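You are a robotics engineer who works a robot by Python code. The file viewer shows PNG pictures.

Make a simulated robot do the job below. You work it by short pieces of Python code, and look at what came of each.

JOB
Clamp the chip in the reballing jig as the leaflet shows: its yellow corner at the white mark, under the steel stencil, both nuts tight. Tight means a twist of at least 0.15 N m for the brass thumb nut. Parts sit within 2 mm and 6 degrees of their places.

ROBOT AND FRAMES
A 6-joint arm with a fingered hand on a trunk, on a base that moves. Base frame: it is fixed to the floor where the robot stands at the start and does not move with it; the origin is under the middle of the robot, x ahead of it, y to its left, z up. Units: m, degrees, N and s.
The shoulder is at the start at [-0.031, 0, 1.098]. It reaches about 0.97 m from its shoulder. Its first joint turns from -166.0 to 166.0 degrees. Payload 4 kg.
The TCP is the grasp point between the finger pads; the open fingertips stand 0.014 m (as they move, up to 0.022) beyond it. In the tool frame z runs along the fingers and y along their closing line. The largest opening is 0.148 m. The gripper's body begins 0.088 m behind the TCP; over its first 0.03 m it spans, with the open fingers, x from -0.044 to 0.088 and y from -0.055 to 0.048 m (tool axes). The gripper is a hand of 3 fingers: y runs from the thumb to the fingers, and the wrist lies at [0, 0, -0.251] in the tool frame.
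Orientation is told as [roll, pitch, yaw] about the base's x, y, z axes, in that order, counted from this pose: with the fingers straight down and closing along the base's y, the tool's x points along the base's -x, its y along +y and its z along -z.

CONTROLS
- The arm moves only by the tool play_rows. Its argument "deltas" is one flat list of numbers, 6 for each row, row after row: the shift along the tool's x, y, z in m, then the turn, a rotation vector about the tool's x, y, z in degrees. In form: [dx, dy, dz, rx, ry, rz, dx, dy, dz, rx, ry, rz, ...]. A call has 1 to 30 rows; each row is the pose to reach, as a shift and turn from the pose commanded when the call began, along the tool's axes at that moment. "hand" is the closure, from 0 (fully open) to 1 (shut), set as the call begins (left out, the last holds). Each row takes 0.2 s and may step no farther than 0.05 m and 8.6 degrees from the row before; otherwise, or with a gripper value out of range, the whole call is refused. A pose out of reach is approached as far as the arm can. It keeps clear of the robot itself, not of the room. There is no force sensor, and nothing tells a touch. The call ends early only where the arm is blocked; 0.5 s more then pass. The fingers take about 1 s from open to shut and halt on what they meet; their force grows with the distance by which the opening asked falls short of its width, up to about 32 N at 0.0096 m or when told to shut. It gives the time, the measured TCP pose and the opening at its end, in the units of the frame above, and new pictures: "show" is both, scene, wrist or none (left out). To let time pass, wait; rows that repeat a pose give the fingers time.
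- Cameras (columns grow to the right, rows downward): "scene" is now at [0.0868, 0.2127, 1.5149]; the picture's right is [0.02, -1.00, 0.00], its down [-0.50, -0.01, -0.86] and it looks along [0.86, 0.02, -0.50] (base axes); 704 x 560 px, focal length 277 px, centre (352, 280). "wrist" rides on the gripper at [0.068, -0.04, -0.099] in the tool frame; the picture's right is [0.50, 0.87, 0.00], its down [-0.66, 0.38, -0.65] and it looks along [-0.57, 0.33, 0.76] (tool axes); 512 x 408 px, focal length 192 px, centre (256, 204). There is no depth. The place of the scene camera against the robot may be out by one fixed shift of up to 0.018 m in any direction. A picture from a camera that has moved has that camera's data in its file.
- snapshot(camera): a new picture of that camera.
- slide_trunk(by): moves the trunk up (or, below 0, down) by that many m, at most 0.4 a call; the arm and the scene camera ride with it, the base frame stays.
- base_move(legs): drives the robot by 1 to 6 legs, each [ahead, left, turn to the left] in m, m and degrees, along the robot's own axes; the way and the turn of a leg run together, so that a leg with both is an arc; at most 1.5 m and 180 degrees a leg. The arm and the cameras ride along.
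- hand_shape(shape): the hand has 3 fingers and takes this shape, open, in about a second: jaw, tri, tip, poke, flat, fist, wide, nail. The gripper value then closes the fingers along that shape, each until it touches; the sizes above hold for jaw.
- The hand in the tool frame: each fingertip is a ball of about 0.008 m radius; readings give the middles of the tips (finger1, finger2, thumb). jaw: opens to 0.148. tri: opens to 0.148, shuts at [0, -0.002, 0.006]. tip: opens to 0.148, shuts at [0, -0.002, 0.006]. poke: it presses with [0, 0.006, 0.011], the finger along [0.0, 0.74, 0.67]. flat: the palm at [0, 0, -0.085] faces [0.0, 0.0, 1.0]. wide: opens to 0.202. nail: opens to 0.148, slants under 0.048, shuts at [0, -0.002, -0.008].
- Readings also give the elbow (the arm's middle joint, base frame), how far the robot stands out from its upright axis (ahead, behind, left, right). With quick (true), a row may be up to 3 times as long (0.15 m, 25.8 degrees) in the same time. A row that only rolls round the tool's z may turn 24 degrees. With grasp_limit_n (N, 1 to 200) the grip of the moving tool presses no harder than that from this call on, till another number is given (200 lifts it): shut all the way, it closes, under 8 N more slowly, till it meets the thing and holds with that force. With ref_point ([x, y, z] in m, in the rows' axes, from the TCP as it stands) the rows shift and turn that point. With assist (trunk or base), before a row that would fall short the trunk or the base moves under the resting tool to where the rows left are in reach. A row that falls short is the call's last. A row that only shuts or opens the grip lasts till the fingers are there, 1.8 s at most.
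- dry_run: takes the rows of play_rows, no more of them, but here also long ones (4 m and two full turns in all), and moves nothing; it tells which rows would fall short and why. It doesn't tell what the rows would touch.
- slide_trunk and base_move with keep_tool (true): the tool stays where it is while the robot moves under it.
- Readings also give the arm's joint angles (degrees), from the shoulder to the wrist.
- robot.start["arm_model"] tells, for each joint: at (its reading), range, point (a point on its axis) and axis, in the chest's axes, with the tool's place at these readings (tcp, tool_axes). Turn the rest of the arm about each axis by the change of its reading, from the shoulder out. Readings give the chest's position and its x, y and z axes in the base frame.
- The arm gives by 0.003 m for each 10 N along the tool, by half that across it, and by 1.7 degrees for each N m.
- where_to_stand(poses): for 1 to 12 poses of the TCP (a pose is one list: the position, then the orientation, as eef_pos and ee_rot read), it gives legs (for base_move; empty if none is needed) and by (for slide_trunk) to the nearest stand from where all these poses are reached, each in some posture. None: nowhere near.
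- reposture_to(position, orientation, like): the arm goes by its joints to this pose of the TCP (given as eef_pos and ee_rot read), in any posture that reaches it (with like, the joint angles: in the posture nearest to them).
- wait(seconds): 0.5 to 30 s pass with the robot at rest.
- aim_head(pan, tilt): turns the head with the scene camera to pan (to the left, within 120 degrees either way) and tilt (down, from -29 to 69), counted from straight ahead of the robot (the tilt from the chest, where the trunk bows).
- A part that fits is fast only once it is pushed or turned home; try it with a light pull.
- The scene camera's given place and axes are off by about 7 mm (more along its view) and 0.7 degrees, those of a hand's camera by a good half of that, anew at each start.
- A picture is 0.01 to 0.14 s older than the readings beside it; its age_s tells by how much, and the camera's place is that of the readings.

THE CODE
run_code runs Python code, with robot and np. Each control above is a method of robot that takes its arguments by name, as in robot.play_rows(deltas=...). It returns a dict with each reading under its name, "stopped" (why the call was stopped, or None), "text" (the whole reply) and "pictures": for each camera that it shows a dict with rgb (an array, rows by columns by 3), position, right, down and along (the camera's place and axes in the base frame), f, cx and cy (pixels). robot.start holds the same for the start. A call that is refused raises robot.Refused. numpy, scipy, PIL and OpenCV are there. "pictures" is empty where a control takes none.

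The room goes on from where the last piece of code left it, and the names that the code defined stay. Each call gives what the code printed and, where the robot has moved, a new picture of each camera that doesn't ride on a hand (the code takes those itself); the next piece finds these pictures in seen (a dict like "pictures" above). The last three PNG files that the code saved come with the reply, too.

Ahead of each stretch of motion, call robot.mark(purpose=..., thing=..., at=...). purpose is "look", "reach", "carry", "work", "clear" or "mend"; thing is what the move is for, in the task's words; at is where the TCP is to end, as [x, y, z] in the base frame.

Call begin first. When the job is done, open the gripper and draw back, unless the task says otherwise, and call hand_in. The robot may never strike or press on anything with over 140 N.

Request:
begin()

```text
The code runs in /workdir/runs/start0.
t: 0.0
eef_pos: [0.095, 0.3326, 1.0922]
ee_rot: [0.0, 0.0, 0.0]
grip_width: 0.1476
shape: jaw
fingertips: [[0.0715, 0.0404, 0.0054], [-0.0708, 0.0405, 0.0054], [-0.0001, -0.0822, 0.0058]]
joint angles: [-75.4, -3.4, 0.0, 119.1, -9.7, 62.4, -10.3]
elbow: [0.0304, 0.014, 1.4696]
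trunk travel left (down, up): [-0.25, 0.067]
robot x, y, heading: [-0.0005, 0.0012, 0.2]
stands out: [0.26, 0.293, 0.385, 0.26]
chest position: [-0.0602, 0.0003, 1.1031]
chest axes: [[0.988, 0.0, -0.1542], [0.0, 1.0, 0.0], [0.1542, 0.0, 0.988]]
head pan, tilt: [1.4, 30.2]
at 0 s; pictures: scene
```

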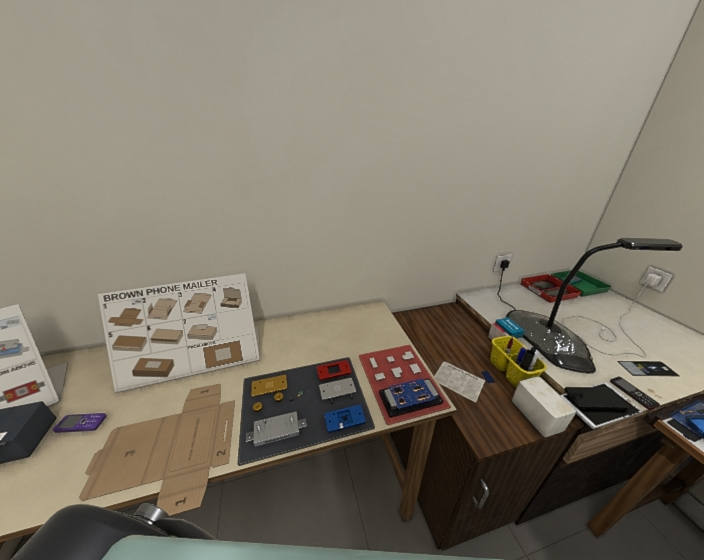

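```python
from PIL import Image
import json
s=robot.start
for k,v in s.items():
    if k!='pictures': print(k, v)
p=s['pictures']
for c in p:
    print(c,{k:v for k,v in p[c].items() if k!='rgb'})
im=Image.fromarray(p['scene']['rgb'])
im.crop((220,320,480,480)).resize((1300,800),Image.LANCZOS).save('a.png')
im.crop((0,260,260,520)).resize((1040,1040),Image.LANCZOS).save('b.png')
```

```text
stopped None
text t: 0.0
eef_pos: [0.095, 0.3326, 1.0922]
ee_rot: [0.0, 0.0, 0.0]
grip_width: 0.1476
shape: jaw
fingertips: [[0.0715, 0.0404, 0.0054], [-0.0708, 0.0405, 0.0054], [-0.0001, -0.0822, 0.0058]]
joint angles: [-75.4, -3.4, 0.0, 119.1, -9.7, 62.4, -10.3]
elbow: [0.0304, 0.014, 1.4696]
trunk travel left (down, up): [-0.25, 0.067]
robot x, y, heading: [-0.0005, 0.0012, 0.2]
stands out: [0.26, 0.293, 0.385, 0.26]
chest position: [-0.0602, 0.0003, 1.1031]
chest axes: [[0.988, 0.0, -0.1542], [0.0, 1.0, 0.0], [0.1542, 0.0, 0.988]]
head pan, tilt: [1.4, 30.2]
t 0.0
eef_pos [0.095, 0.3326, 1.0922]
ee_rot [0.0, 0.0, 0.0]
grip_width 0.1476
shape jaw
fingertips [[0.0715, 0.0404, 0.0054], [-0.0708, 0.0405, 0.0054], [-0.0001, -0.0822, 0.0058]]
joint angles [-75.4, -3.4, 0.0, 119.1, -9.7, 62.4, -10.3]
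elbow [0.0304, 0.014, 1.4696]
trunk travel left (down, up) [-0.25, 0.067]
robot x, y, heading [-0.0005, 0.0012, 0.2]
stands out [0.26, 0.293, 0.385, 0.26]
chest position [-0.0602, 0.0003, 1.1031]
chest axes [[0.988, 0.0, -0.1542], [0.0, 1.0, 0.0], [0.1542, 0.0, 0.988]]
head pan, tilt [1.4, 30.2]
arm_model {'at': [-75.37, -3.44, 0.0, 119.08, -9.69, 62.45, -10.27], 'range': [[-164.0, 164.0], [-84.0, 118.0], [0.0, 0.0], [2.0, 147.0], [-164.0, 164.0], [-115.0, 115.0], [-172.0, 172.0]], 'point': [[0.03, 0.0, -0.1675], [0.03, 0.0, 0.0], [0.0283, -0.0065, 0.1121], [0.0339, 0.015, 0.376], [0.0632, 0.1274, 0.3624], [0.1167, 0.3324, 0.2608], [0.1275, 0.3324, 0.1916]], 'axis': [[0.0, 0.0, -1.0], [-0.9676, 0.2525, 0.0], [0.0, 0.0, 0.0], [-0.9676, 0.2525, 0.0], [0.2277, 0.8724, -0.4326], [-0.9722, 0.1784, -0.1518], [0.1543, 0.0, -0.988]], 'slides': [False, False, False, False, False, False, False], 'tcp': [0.1554, 0.3324, 0.0131], 'tool_axes': [[-0.988, 0.0001, -0.1543], [0.0001, 1.0, 0.0], [0.1543, 0.0, -0.988]]}
scene {'position': array([0.0868, 0.2127, 1.5149]), 'right': array([ 0.0238, -0.9997,  0.    ]), 'down': array([-0.5032, -0.012 , -0.8641]), 'along': array([ 0.8638,  0.0206, -0.5033]), 'f': 276.8, 'cx': 352.0, 'cy': 280.0, 'age_s': 0.091}
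wrist {'position': array([0.0267, 0.2925, 1.1897]), 'right': array([-5.007e-01,  8.657e-01,  5.000e-04]), 'down': array([0.6549, 0.3784, 0.6542]), 'along': array([ 0.5661,  0.3279, -0.7564]), 'f': 192.3, 'cx': 256.0, 'cy': 204.0, 'age_s': 0.091}
at 0 s; pictures: a.png, b.png
```

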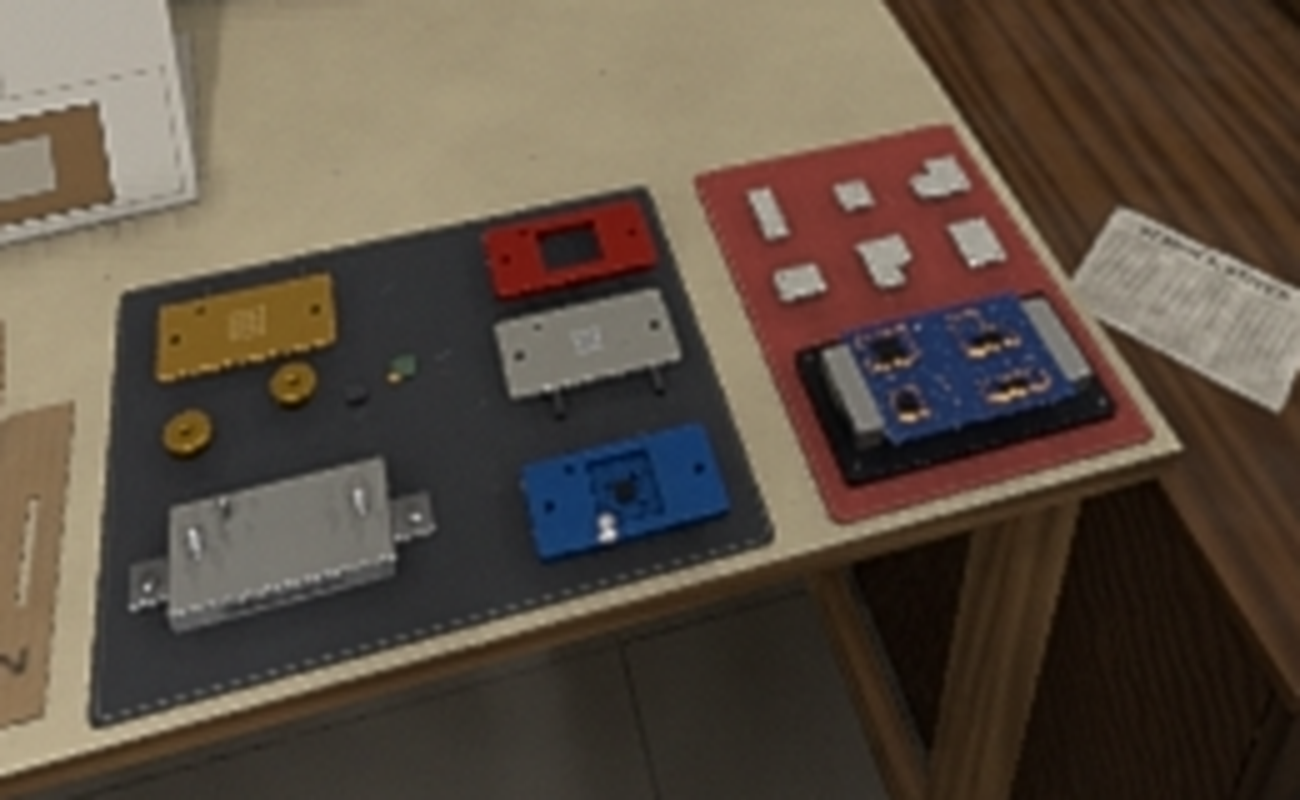

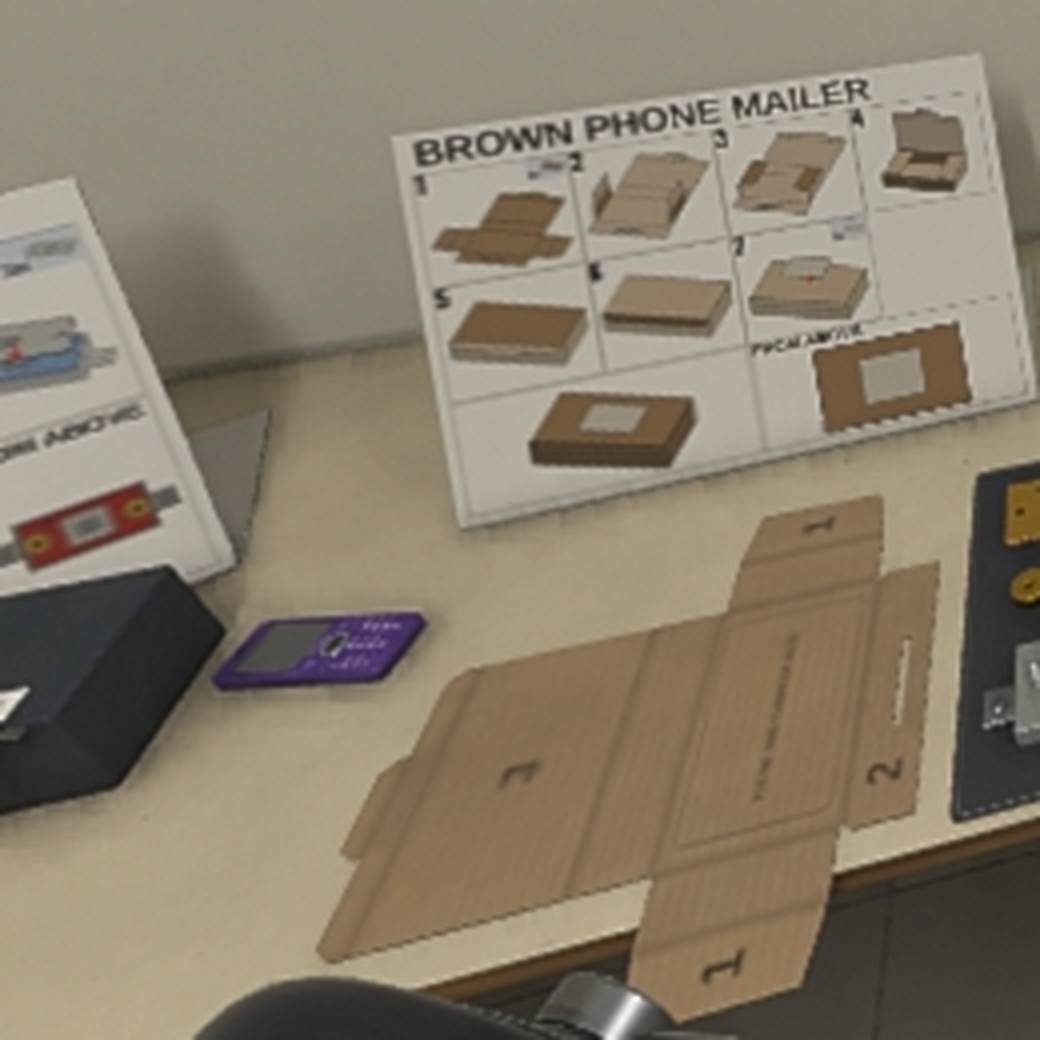

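```python
Image.fromarray(p['wrist']['rgb']).save('w.png')
robot.mark(purpose="look", thing="leaflet", at=[0.095,0.3326,1.0922])
r=robot.aim_head(pan=50,tilt=35)
print(r['text'])
P1=r['pictures']['scene']
print({k:v for k,v in P1.items() if k!='rgb'})
```

```text
t: 1.6
eef_pos: [0.095, 0.3326, 1.0922]
ee_rot: [0.0, 0.0, 0.0]
grip_width: 0.1476
shape: jaw
fingertips: [[0.0715, 0.0404, 0.0054], [-0.0708, 0.0405, 0.0054], [-0.0001, -0.0822, 0.0058]]
joint angles: [-75.4, -3.4, 0.0, 119.1, -9.7, 62.4, -10.3]
elbow: [0.0304, 0.014, 1.4696]
trunk travel left (down, up): [-0.25, 0.067]
robot x, y, heading: [-0.0005, 0.0012, 0.2]
stands out: [0.26, 0.293, 0.403, 0.26]
chest position: [-0.0602, 0.0003, 1.1031]
chest axes: [[0.988, 0.0, -0.1542], [0.0, 1.0, 0.0], [0.1542, 0.0, 0.988]]
head pan, tilt: [50.1, 35.1]
{'position': array([0.044 , 0.2939, 1.5054]), 'right': array([ 0.7671, -0.6416,  0.    ]), 'down': array([-0.3687, -0.4408, -0.8184]), 'along': array([ 0.5251,  0.6278, -0.5746]), 'f': 276.8, 'cx': 352.0, 'cy': 280.0, 'age_s': 0.095}
at 2 s; pictures: scene, w.png
```

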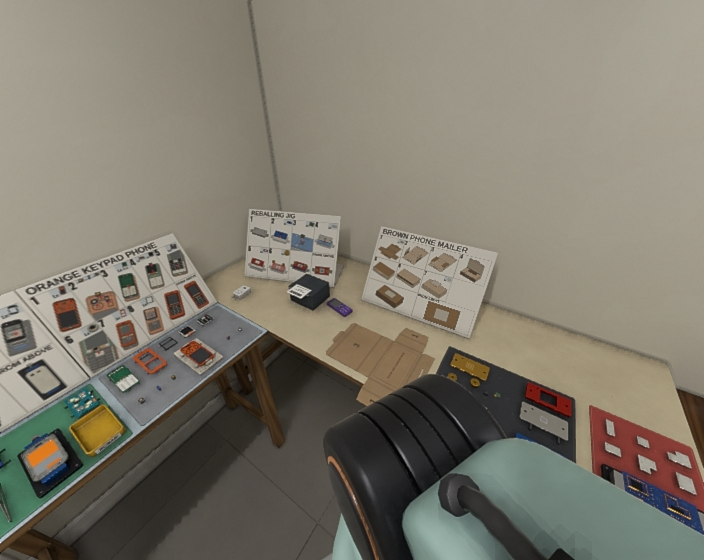

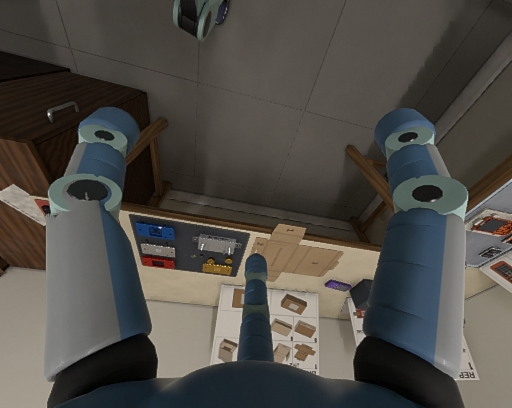

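```python
im=Image.fromarray(P1['rgb'])
im.crop((235,200,350,295)).resize((1380,1140),Image.BICUBIC).save('a.png')
def ray(P,u,v):
    d=P['along']+P['right']*(u-P['cx'])/P['f']+P['down']*(v-P['cy'])/P['f']
    return d/np.linalg.norm(d)
def hit(P,u,v,z):
    d=ray(P,u,v); return P['position']+d*(z-P['position'][2])/d[2]
def proj(P,X):
    d=np.array(X)-P['position']
    z=d@P['along']
    return np.array([P['cx']+P['f']*(d@P['right'])/z,P['cy']+P['f']*(d@P['down'])/z])
def tri(obs):
    A=np.zeros((3,3));b=np.zeros(3)
    for P,u,v in obs:
        d=ray(P,u,v);M=np.eye(3)-np.outer(d,d);A+=M;b+=M@P['position']
    X=np.linalg.solve(A,b)
    return X,[np.round(proj(P,X)-[u,v],1) for P,u,v in obs]
P0=p['scene'];W0=p['wrist']
print(tri([(P0,344,418),(W0,154,229)]))
print(tri([(P0,275,428),(W0,216,244)]))
print(tri([(P0,80,422),(W0,337,284),(P1,340,307)]))
```

```text
(array([0.55212273, 0.24561469, 0.80486222]), [array([0., 0.]), array([0.1, 0. ])])
(array([0.51343205, 0.4269933 , 0.81486685]), [array([-0.9, -0.1]), array([-0.6, -0.3])])
(array([0.51664515, 0.94435097, 0.81709619]), [array([ 1.3, -0.2]), array([-1.7,  0.6]), array([-2.4, -0.1])])
at 2 s; pictures: a.png
```

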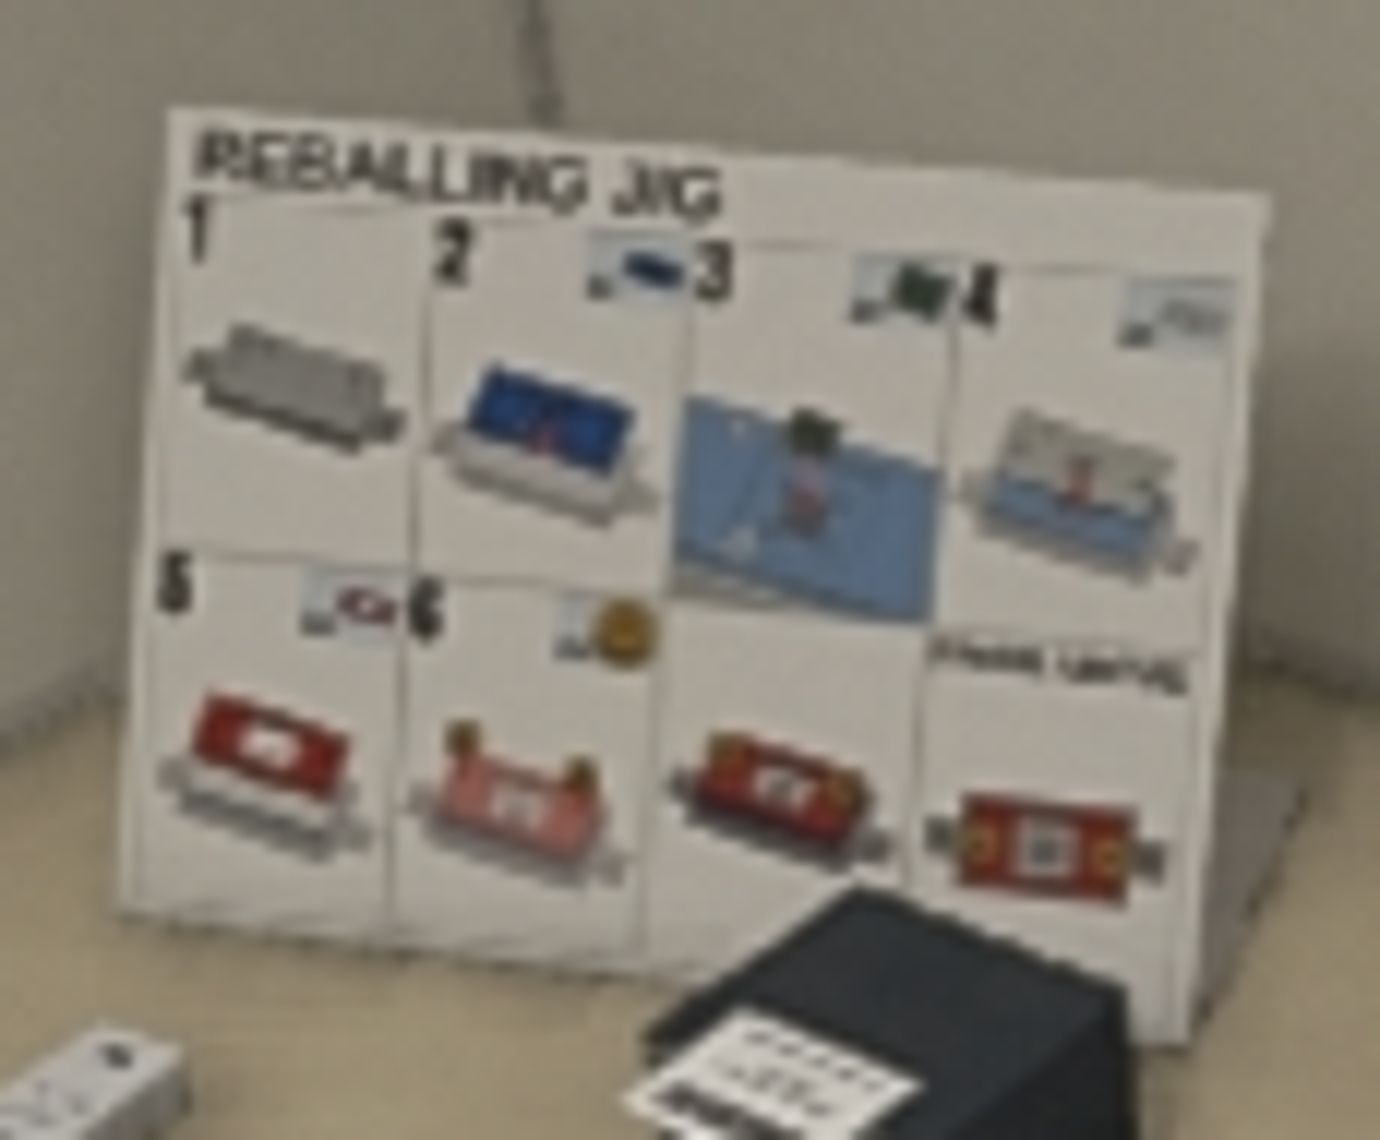

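```python
np.set_printoptions(precision=4,suppress=True,linewidth=150)
def c0(x,y): return (220+x/5-0.5,320+y/5-0.5)
z=0.80
for n,(x,y) in dict(matNL=(92,722),matNR=(772,540),matFR=(645,186),matFL=(122,295),tabR=(1182,448),tabL=(0,775),
   base=(280,535),blue=(625,490),steel=(588,342),red=(570,246),gold=(246,325),nut1=(187,432),nut2=(293,384),chip=(402,367),chip2=(356,392)).items():
    print(n,hit(P0,*c0(x,y),z))
print('leaflet',hit(P1,245,276,0.8),hit(P1,334,287,0.8))
print('left table', hit(P1,268,333,0.8), hit(P1,0,548,0.8))
print(tri([(P0,*c0(570,246)),(P1,549,398),(W0,158,263)]))
print(tri([(P0,*c0(246,325)),(P1,470,366),(W0,217,268)]))
# rectified top view
import cv2
def topview(P,x0,x1,y0,y1,z,res=0.0005):
    xs=np.arange(x1,x0,-res); ys=np.arange(y1,y0,-res)
    Y,X=np.meshgrid(ys,xs)
    D=np.stack([X,Y,np.full_like(X,z)],-1)-P['position']
    Z=D@P['along']
    U=P['cx']+P['f']*(D@P['right'])/Z; V=P['cy']+P['f']*(D@P['down'])/Z
    return cv2.remap(P['rgb'],U.astype(np.float32),V.astype(np.float32),cv2.INTER_CUBIC)
Image.fromarray(topview(P0,0.4,0.85,0.05,0.6,0.805)).save('a.png')
```

```text
matNL [0.4316 0.4945 0.8   ]
matNR [0.53   0.1646 0.8   ]
matFR [0.7837 0.2415 0.8   ]
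matFL [0.6824 0.5713 0.8   ]
tabR [ 0.5901 -0.0715  0.8   ]
tabL [0.4079 0.5286 0.8   ]
base [0.5265 0.4289 0.8   ]
blue [0.5569 0.2447 0.8   ]
steel [0.6538 0.272  0.8   ]
red [0.7291 0.2893 0.8   ]
gold [0.6613 0.4858 0.8   ]
nut1 [0.5867 0.4987 0.8   ]
nut2 [0.6199 0.4458 0.8   ]
chip [0.6332 0.383  0.8   ]
chip2 [0.6153 0.407  0.8   ]
leaflet [0.3372 1.3997 0.8   ] [0.5961 1.074  0.8   ]
left table [0.2579 1.0059 0.8   ] [-0.3726  0.8187  0.8   ]
(array([0.7235, 0.288 , 0.8119]), [array([ 0.1, -1.2]), array([-3.6, -0.3]), array([-2. , -0.2])])
(array([0.6584, 0.4833, 0.8076]), [array([ 0.1, -0.9]), array([-3.1, -0.2]), array([-2., -0.])])
at 2 s; pictures: a.png
```

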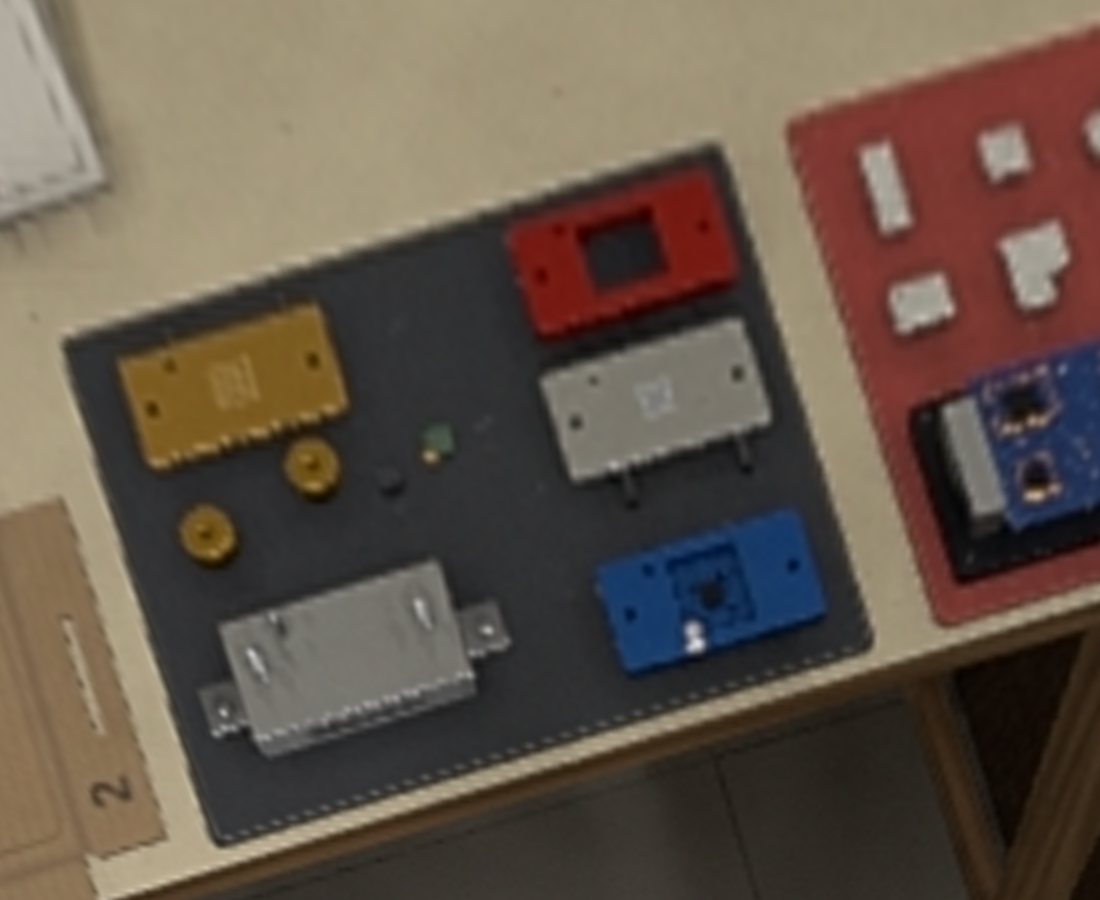

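```python
robot.mark(purpose="reach", thing="blue chip holder (stand in front of the mat)", at=[0.116,0.538,1.092])
r=robot.base_move(legs=[[0.147,0.173,16.5]])
print(r['text'])
P2=r['pictures']['scene']
c=proj(P2,[0.48,1.27,0.93]);print(c)
im=Image.fromarray(P2['rgb'])
im.crop((int(c[0])-75,int(c[1])-60,int(c[0])+75,int(c[1])+60)).resize((1350,1080),Image.BICUBIC).save('a.png')
```

```text
t: 4.1
eef_pos: [0.1152, 0.5388, 1.0926]
ee_rot: [-0.1, 0.0, 16.7]
grip_width: 0.1476
shape: jaw
fingertips: [[0.0715, 0.0404, 0.0054], [-0.0708, 0.0405, 0.0054], [-0.0001, -0.0822, 0.0058]]
joint angles: [-75.4, -3.4, 0.0, 119.1, -9.7, 62.4, -10.3]
elbow: [0.1462, 0.2162, 1.4692]
trunk travel left (down, up): [-0.25, 0.067]
robot x, y, heading: [0.1155, 0.1921, 16.7]
stands out: [0.26, 0.293, 0.403, 0.26]
chest position: [0.0617, 0.1743, 1.1026]
chest axes: [[0.9464, 0.2837, -0.1543], [-0.2872, 0.9579, -0.0001], [0.1478, 0.0444, 0.988]]
head pan, tilt: [50.1, 35.1]
[368.2317 271.0469]
at 4 s; pictures: scene, a.png
```

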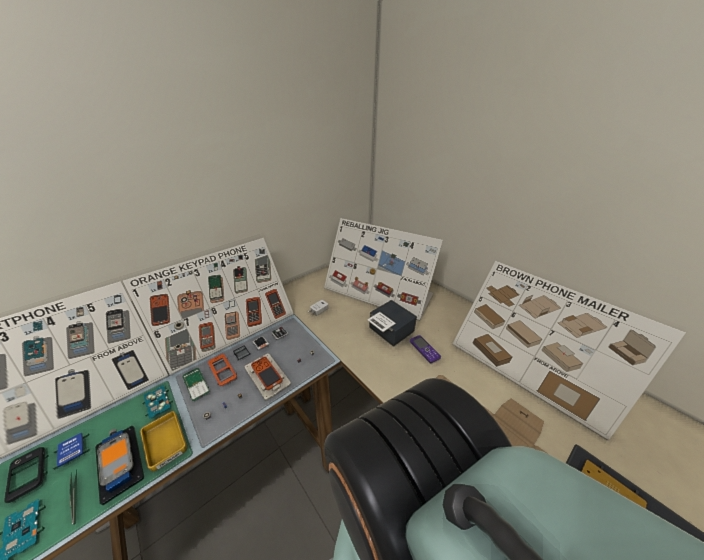

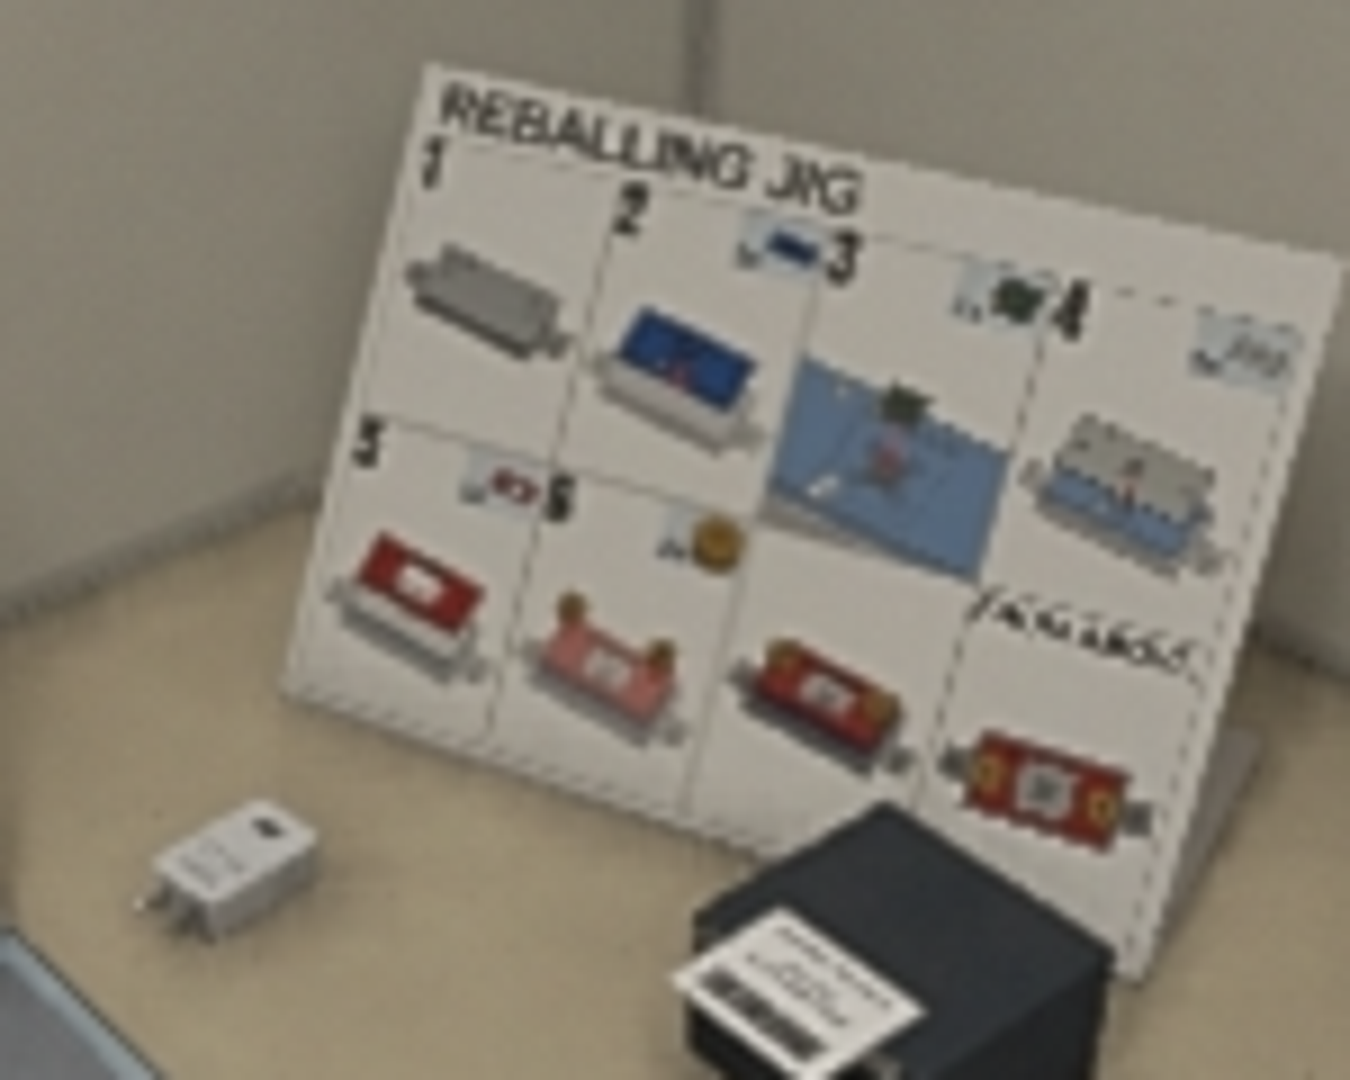

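```python
robot.mark(purpose="look", thing="jig parts on the mat", at=[0.115,0.539,1.092])
r=robot.aim_head(pan=-22,tilt=55)
P3=r['pictures']['scene']
print({k:v for k,v in P3.items() if k!='rgb'})
W1=robot.snapshot(camera='wrist')
print(W1.keys()); W1=W1['pictures']['wrist']
c=proj(P3,[0.607,0.368,0.8]);print(c)
im=Image.fromarray(P3['rgb'])
im.crop((int(c[0])-90,int(c[1])-70,int(c[0])+90,int(c[1])+70)).resize((1440,1120),Image.BICUBIC).save('a.png')
Image.fromarray(W1['rgb']).resize((1024,816),Image.BICUBIC).save('w.png')
```

```text
{'position': array([0.1211, 0.3787, 1.4711]), 'right': array([-0.0923, -0.9957,  0.    ]), 'down': array([-0.8145,  0.0755, -0.5752]), 'along': array([ 0.5728, -0.0531, -0.818 ]), 'f': 276.8, 'cx': 352.0, 'cy': 280.0, 'age_s': 0.09}
dict_keys(['stopped', 'text', 'taken', 'pictures'])
[340.5667 276.4703]
at 6 s; pictures: scene, a.png, w.png
```

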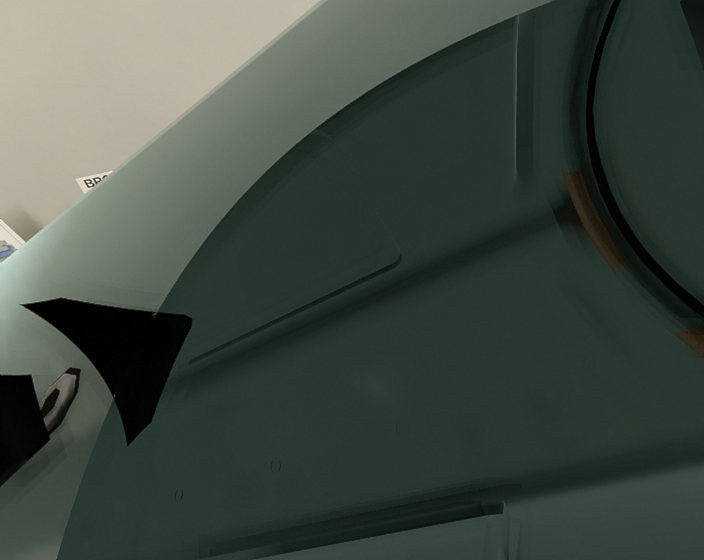

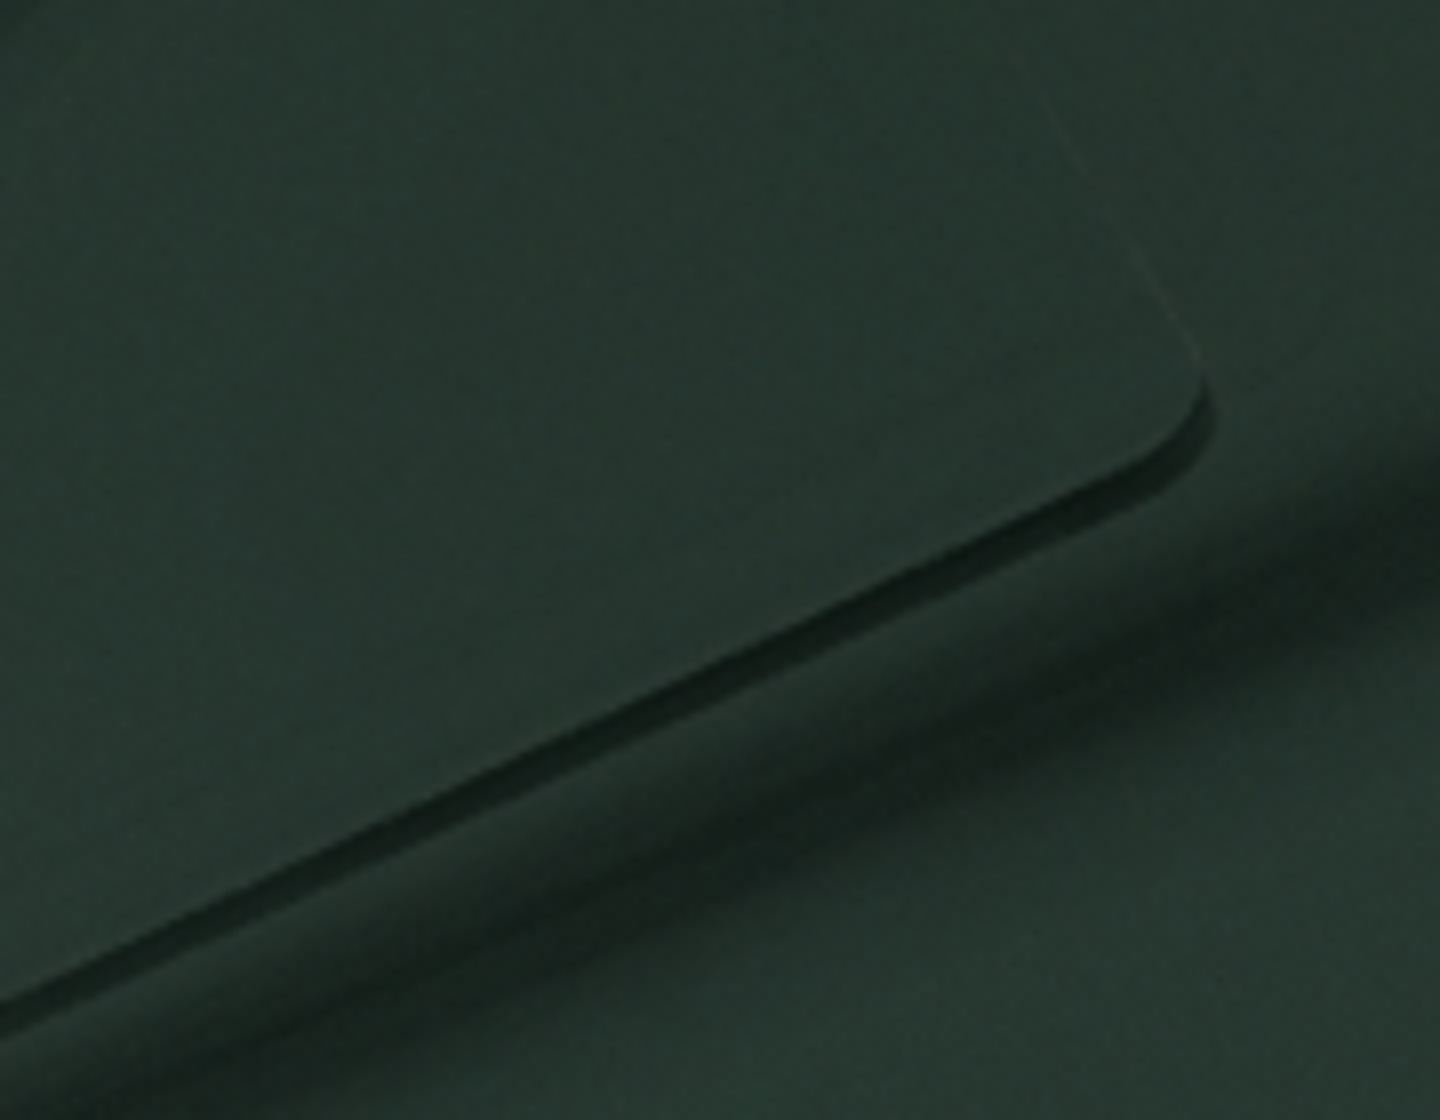

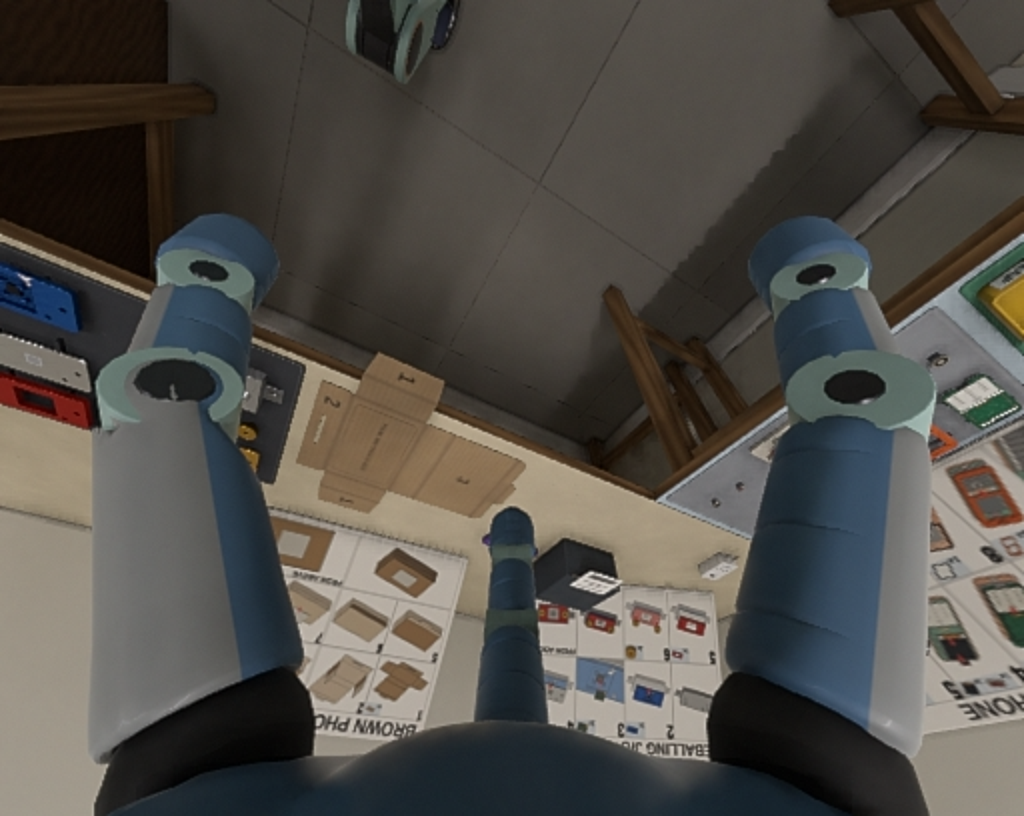

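```python
from scipy.spatial.transform import Rotation as Rot, Slerp
R0=np.diag([-1.,1,-1])
def Rof(rpy): return Rot.from_euler('xyz',rpy,degrees=True).as_matrix()@R0
def rpy_of(R): return Rot.from_matrix(R@R0).as_euler('xyz',degrees=True)
H=16.6
nu=np.array([np.cos(np.radians(H)),np.sin(np.radians(H)),0]); nv=np.array([-nu[1],nu[0],0]); nz=np.array([0,0,1.])
def T(u,v,z): return u*nu+v*nv+z*nz
def uvz(X): X=np.array(X); return np.array([X@nu,X@nv,X[2]])
def Ryaw(rel): return Rof([0,0,H+rel])
cmd={'p':np.array(r['eef_pos']),'R':Rof([0,0,16.7])}
LOG=[]
def rows_from(poses):
    out=[]
    for P_,R_ in poses:
        d=cmd['R'].T@(np.array(P_)-cmd['p'])
        rv=Rot.from_matrix(cmd['R'].T@R_).as_rotvec(degrees=True)
        out+=list(map(float,d))+list(map(float,rv))
    return out
def path(way,vmax=0.04,wmax=8.0,ease=True,n=None):
    # way: list of (p,R); smooth path from the commanded pose through the waypoints
    pts=[(cmd['p'],cmd['R'])]+[(np.array(a),b) for a,b in way]
    L=[0]
    for (a,Ra),(b,Rb) in zip(pts[:-1],pts[1:]):
        L.append(L[-1]+max(np.linalg.norm(b-a)/vmax,np.degrees(Rot.from_matrix(Ra.T@Rb).magnitude())/wmax,1e-6))
    L=np.array(L)
    if n is None: n=max(1,int(np.ceil(L[-1]-1e-6))+(2 if ease and L[-1]>1.5 else 0))
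    w=np.ones(n)
    if ease and n>=4: w[0]=w[-1]=0.35; w[1]=w[-2]=0.75
    s=np.cumsum(w)/w.sum()*L[-1]; s[-1]=L[-1]
    sl=Slerp(L,Rot.from_matrix([b for a,b in pts]))
    A=np.array([a for a,b in pts])
    return [(np.array([np.interp(x,L,A[:,k]) for k in range(3)]),sl(min(x,L[-1])).as_matrix()) for x in s]
def play(poses,show='both',**kw):
    if show: kw['show']=show
    r=robot.play_rows(deltas=rows_from(poses),**kw)
    cmd['p'],cmd['R']=np.array(poses[-1][0]),poses[-1][1]
    LOG.append(r)
    print('#',len(LOG)-1,'t',r['t'],'stopped',r['stopped'],'| uvz',uvz(r['eef_pos']),'err(mm)',np.round(1000*(uvz(r['eef_pos'])-uvz(cmd['p'])),1),'rot',r['ee_rot'],'cmd',np.round(rpy_of(cmd['R']),1),'grip',r['grip_width'])
    print('   tips',r['fingertips'],'q',r['joint angles'])
    return r
def go(way,vmax=0.04,wmax=8.0,n=None,hold=0,**kw):
    ps=path(way,vmax,wmax,n=n); ps+= [ps[-1]]*hold
    return play(ps,**kw)
def save(P,name,box=None,s=2):
    im=Image.fromarray(P['rgb'])
    if box: im=im.crop(box)
    im.resize((int(im.width*s),int(im.height*s)),Image.BICUBIC).save(name)
print(r['text'])
way=[(T(0.42,0.40,1.04),Ryaw(-45)),(T(0.55,0.29,0.96),Ryaw(-90))]
d=robot.dry_run(deltas=rows_from(path(way)));print(d['text'])
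```

```text
t: 6.4
eef_pos: [0.1152, 0.5388, 1.0926]
ee_rot: [-0.1, 0.0, 16.7]
grip_width: 0.1476
shape: jaw
fingertips: [[0.0715, 0.0404, 0.0054], [-0.0708, 0.0405, 0.0054], [-0.0001, -0.0822, 0.0058]]
joint angles: [-75.4, -3.4, 0.0, 119.1, -9.7, 62.4, -10.3]
elbow: [0.1462, 0.2162, 1.4692]
trunk travel left (down, up): [-0.25, 0.067]
robot x, y, heading: [0.1156, 0.1923, 16.7]
stands out: [0.26, 0.293, 0.385, 0.26]
chest position: [0.0617, 0.1744, 1.1026]
chest axes: [[0.9464, 0.2839, -0.1542], [-0.2874, 0.9578, 0.0], [0.1476, 0.0443, 0.988]]
head pan, tilt: [-22.0, 54.9]
every row is in reach
fingertips at the last pose, as now bent (base frame): [[0.463, 0.515, 0.953], [0.504, 0.378, 0.953], [0.366, 0.411, 0.953]]
at 6 s; pictures: scene
```

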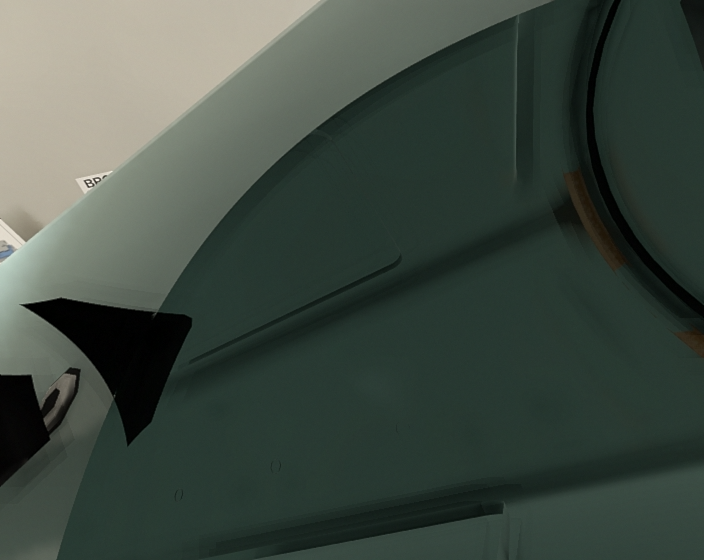

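```python
robot.mark(purpose="reach", thing="blue chip holder", at=list(map(float,T(0.60,0.07,0.83))))
way=[(T(0.44,0.40,1.03),Ryaw(-45)),(T(0.60,0.27,0.91),Ryaw(-90))]
r=go(way,vmax=0.045)
save(r['pictures']['wrist'],'w.png',s=2.5)
```

```text
# 0 t 9.8 stopped None | uvz [0.5993 0.2692 0.9105] err(mm) [-0.7 -0.8  0.5] rot [-0.1, 0.3, -73.4] cmd [  0.    0.  -73.4] grip 0.1476
   tips [[0.0715, 0.0404, 0.0054], [-0.0708, 0.0405, 0.0054], [-0.0001, -0.0822, 0.0058]] q [-14.5, 22.3, 0.0, 109.0, -3.0, 40.2, 16.7]
at 10 s; pictures: scene, w.png
```

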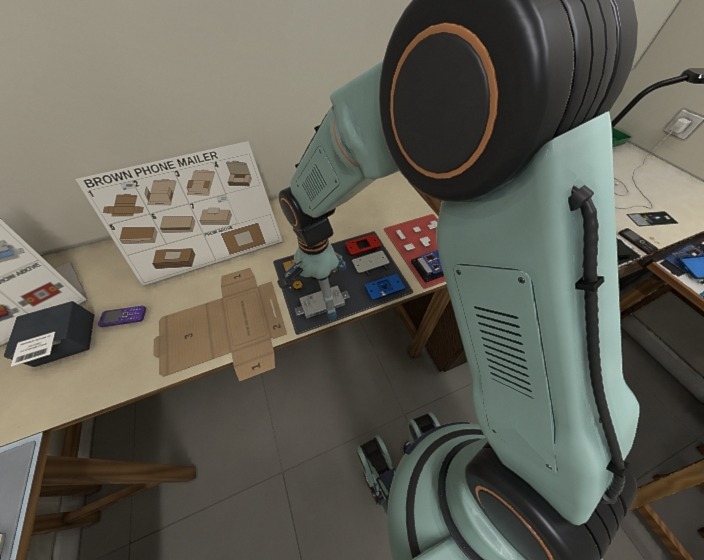

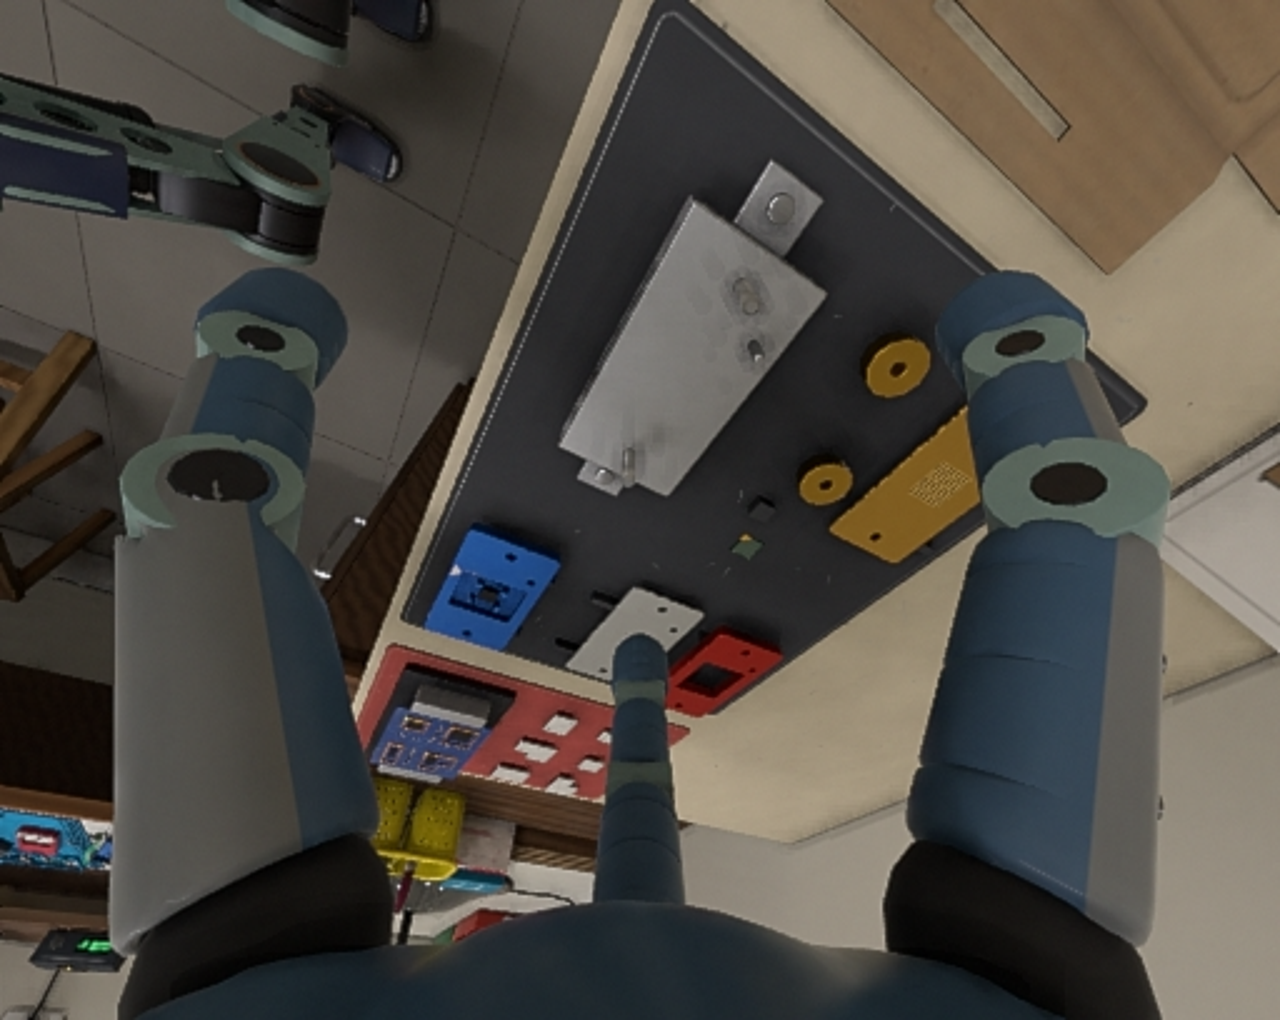

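```python
from PIL import ImageDraw
def tv(P,u0,u1,v0,v1,z,res=0.00025,grid=0.01,name=None,gain=1.0):
    us=np.arange(u1,u0,-res); vs=np.arange(v1,v0,-res)
    V_,U_=np.meshgrid(vs,us)
    D=U_[...,None]*nu+V_[...,None]*nv+z*nz-P['position']
    Z=D@P['along']
    U=P['cx']+P['f']*(D@P['right'])/Z-OFF; V=P['cy']+P['f']*(D@P['down'])/Z-OFF
    a=cv2.remap(P['rgb'],U.astype(np.float32),V.astype(np.float32),cv2.INTER_CUBIC)
    im=Image.fromarray(np.clip(a*float(gain),0,255).astype(np.uint8))
    if grid:
        d=ImageDraw.Draw(im)
        for u in np.arange(np.ceil(u0/grid)*grid,u1,grid):
            y=(u1-u)/res; d.line([(0,y),(8,y)],fill=(255,255,0)); d.text((10,y-5),'%.3f'%u,fill=(255,255,0))
            for v in np.arange(np.ceil(v0/grid)*grid,v1,grid):
                x=(v1-v)/res; d.point([(x,y),(x+1,y),(x-1,y),(x,y+1),(x,y-1)],fill=(0,255,255))
        for v in np.arange(np.ceil(v0/grid)*grid,v1,grid):
            x=(v1-v)/res; d.line([(x,0),(x,8)],fill=(255,255,0)); d.text((x-12,10),'%.3f'%v,fill=(255,255,0))
    if name: im.save(name)
    return im
OFF=0.5
Wa=LOG[0]['pictures']['wrist']; Sa=LOG[0]['pictures']['scene']
print({k:v for k,v in Wa.items() if k!='rgb'})
tv(Wa,0.55,0.82,0.0,0.36,0.805,res=0.00028,grid=0.02,name='a.png',gain=1.3)
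save(Wa,'b.png',box=(210,50,390,240),s=6)
save(Sa,'c.png',box=(270,220,420,340),s=8)
```

```text
{'position': array([0.4423, 0.4824, 1.0081]), 'right': array([0.6854, 0.7282, 0.0006]), 'down': array([ 0.5525, -0.5206,  0.6509]), 'along': array([ 0.4743, -0.4459, -0.7592]), 'f': 192.3, 'cx': 256.0, 'cy': 204.0, 'age_s': 0.104}
at 10 s; pictures: a.png, b.png, c.png
```

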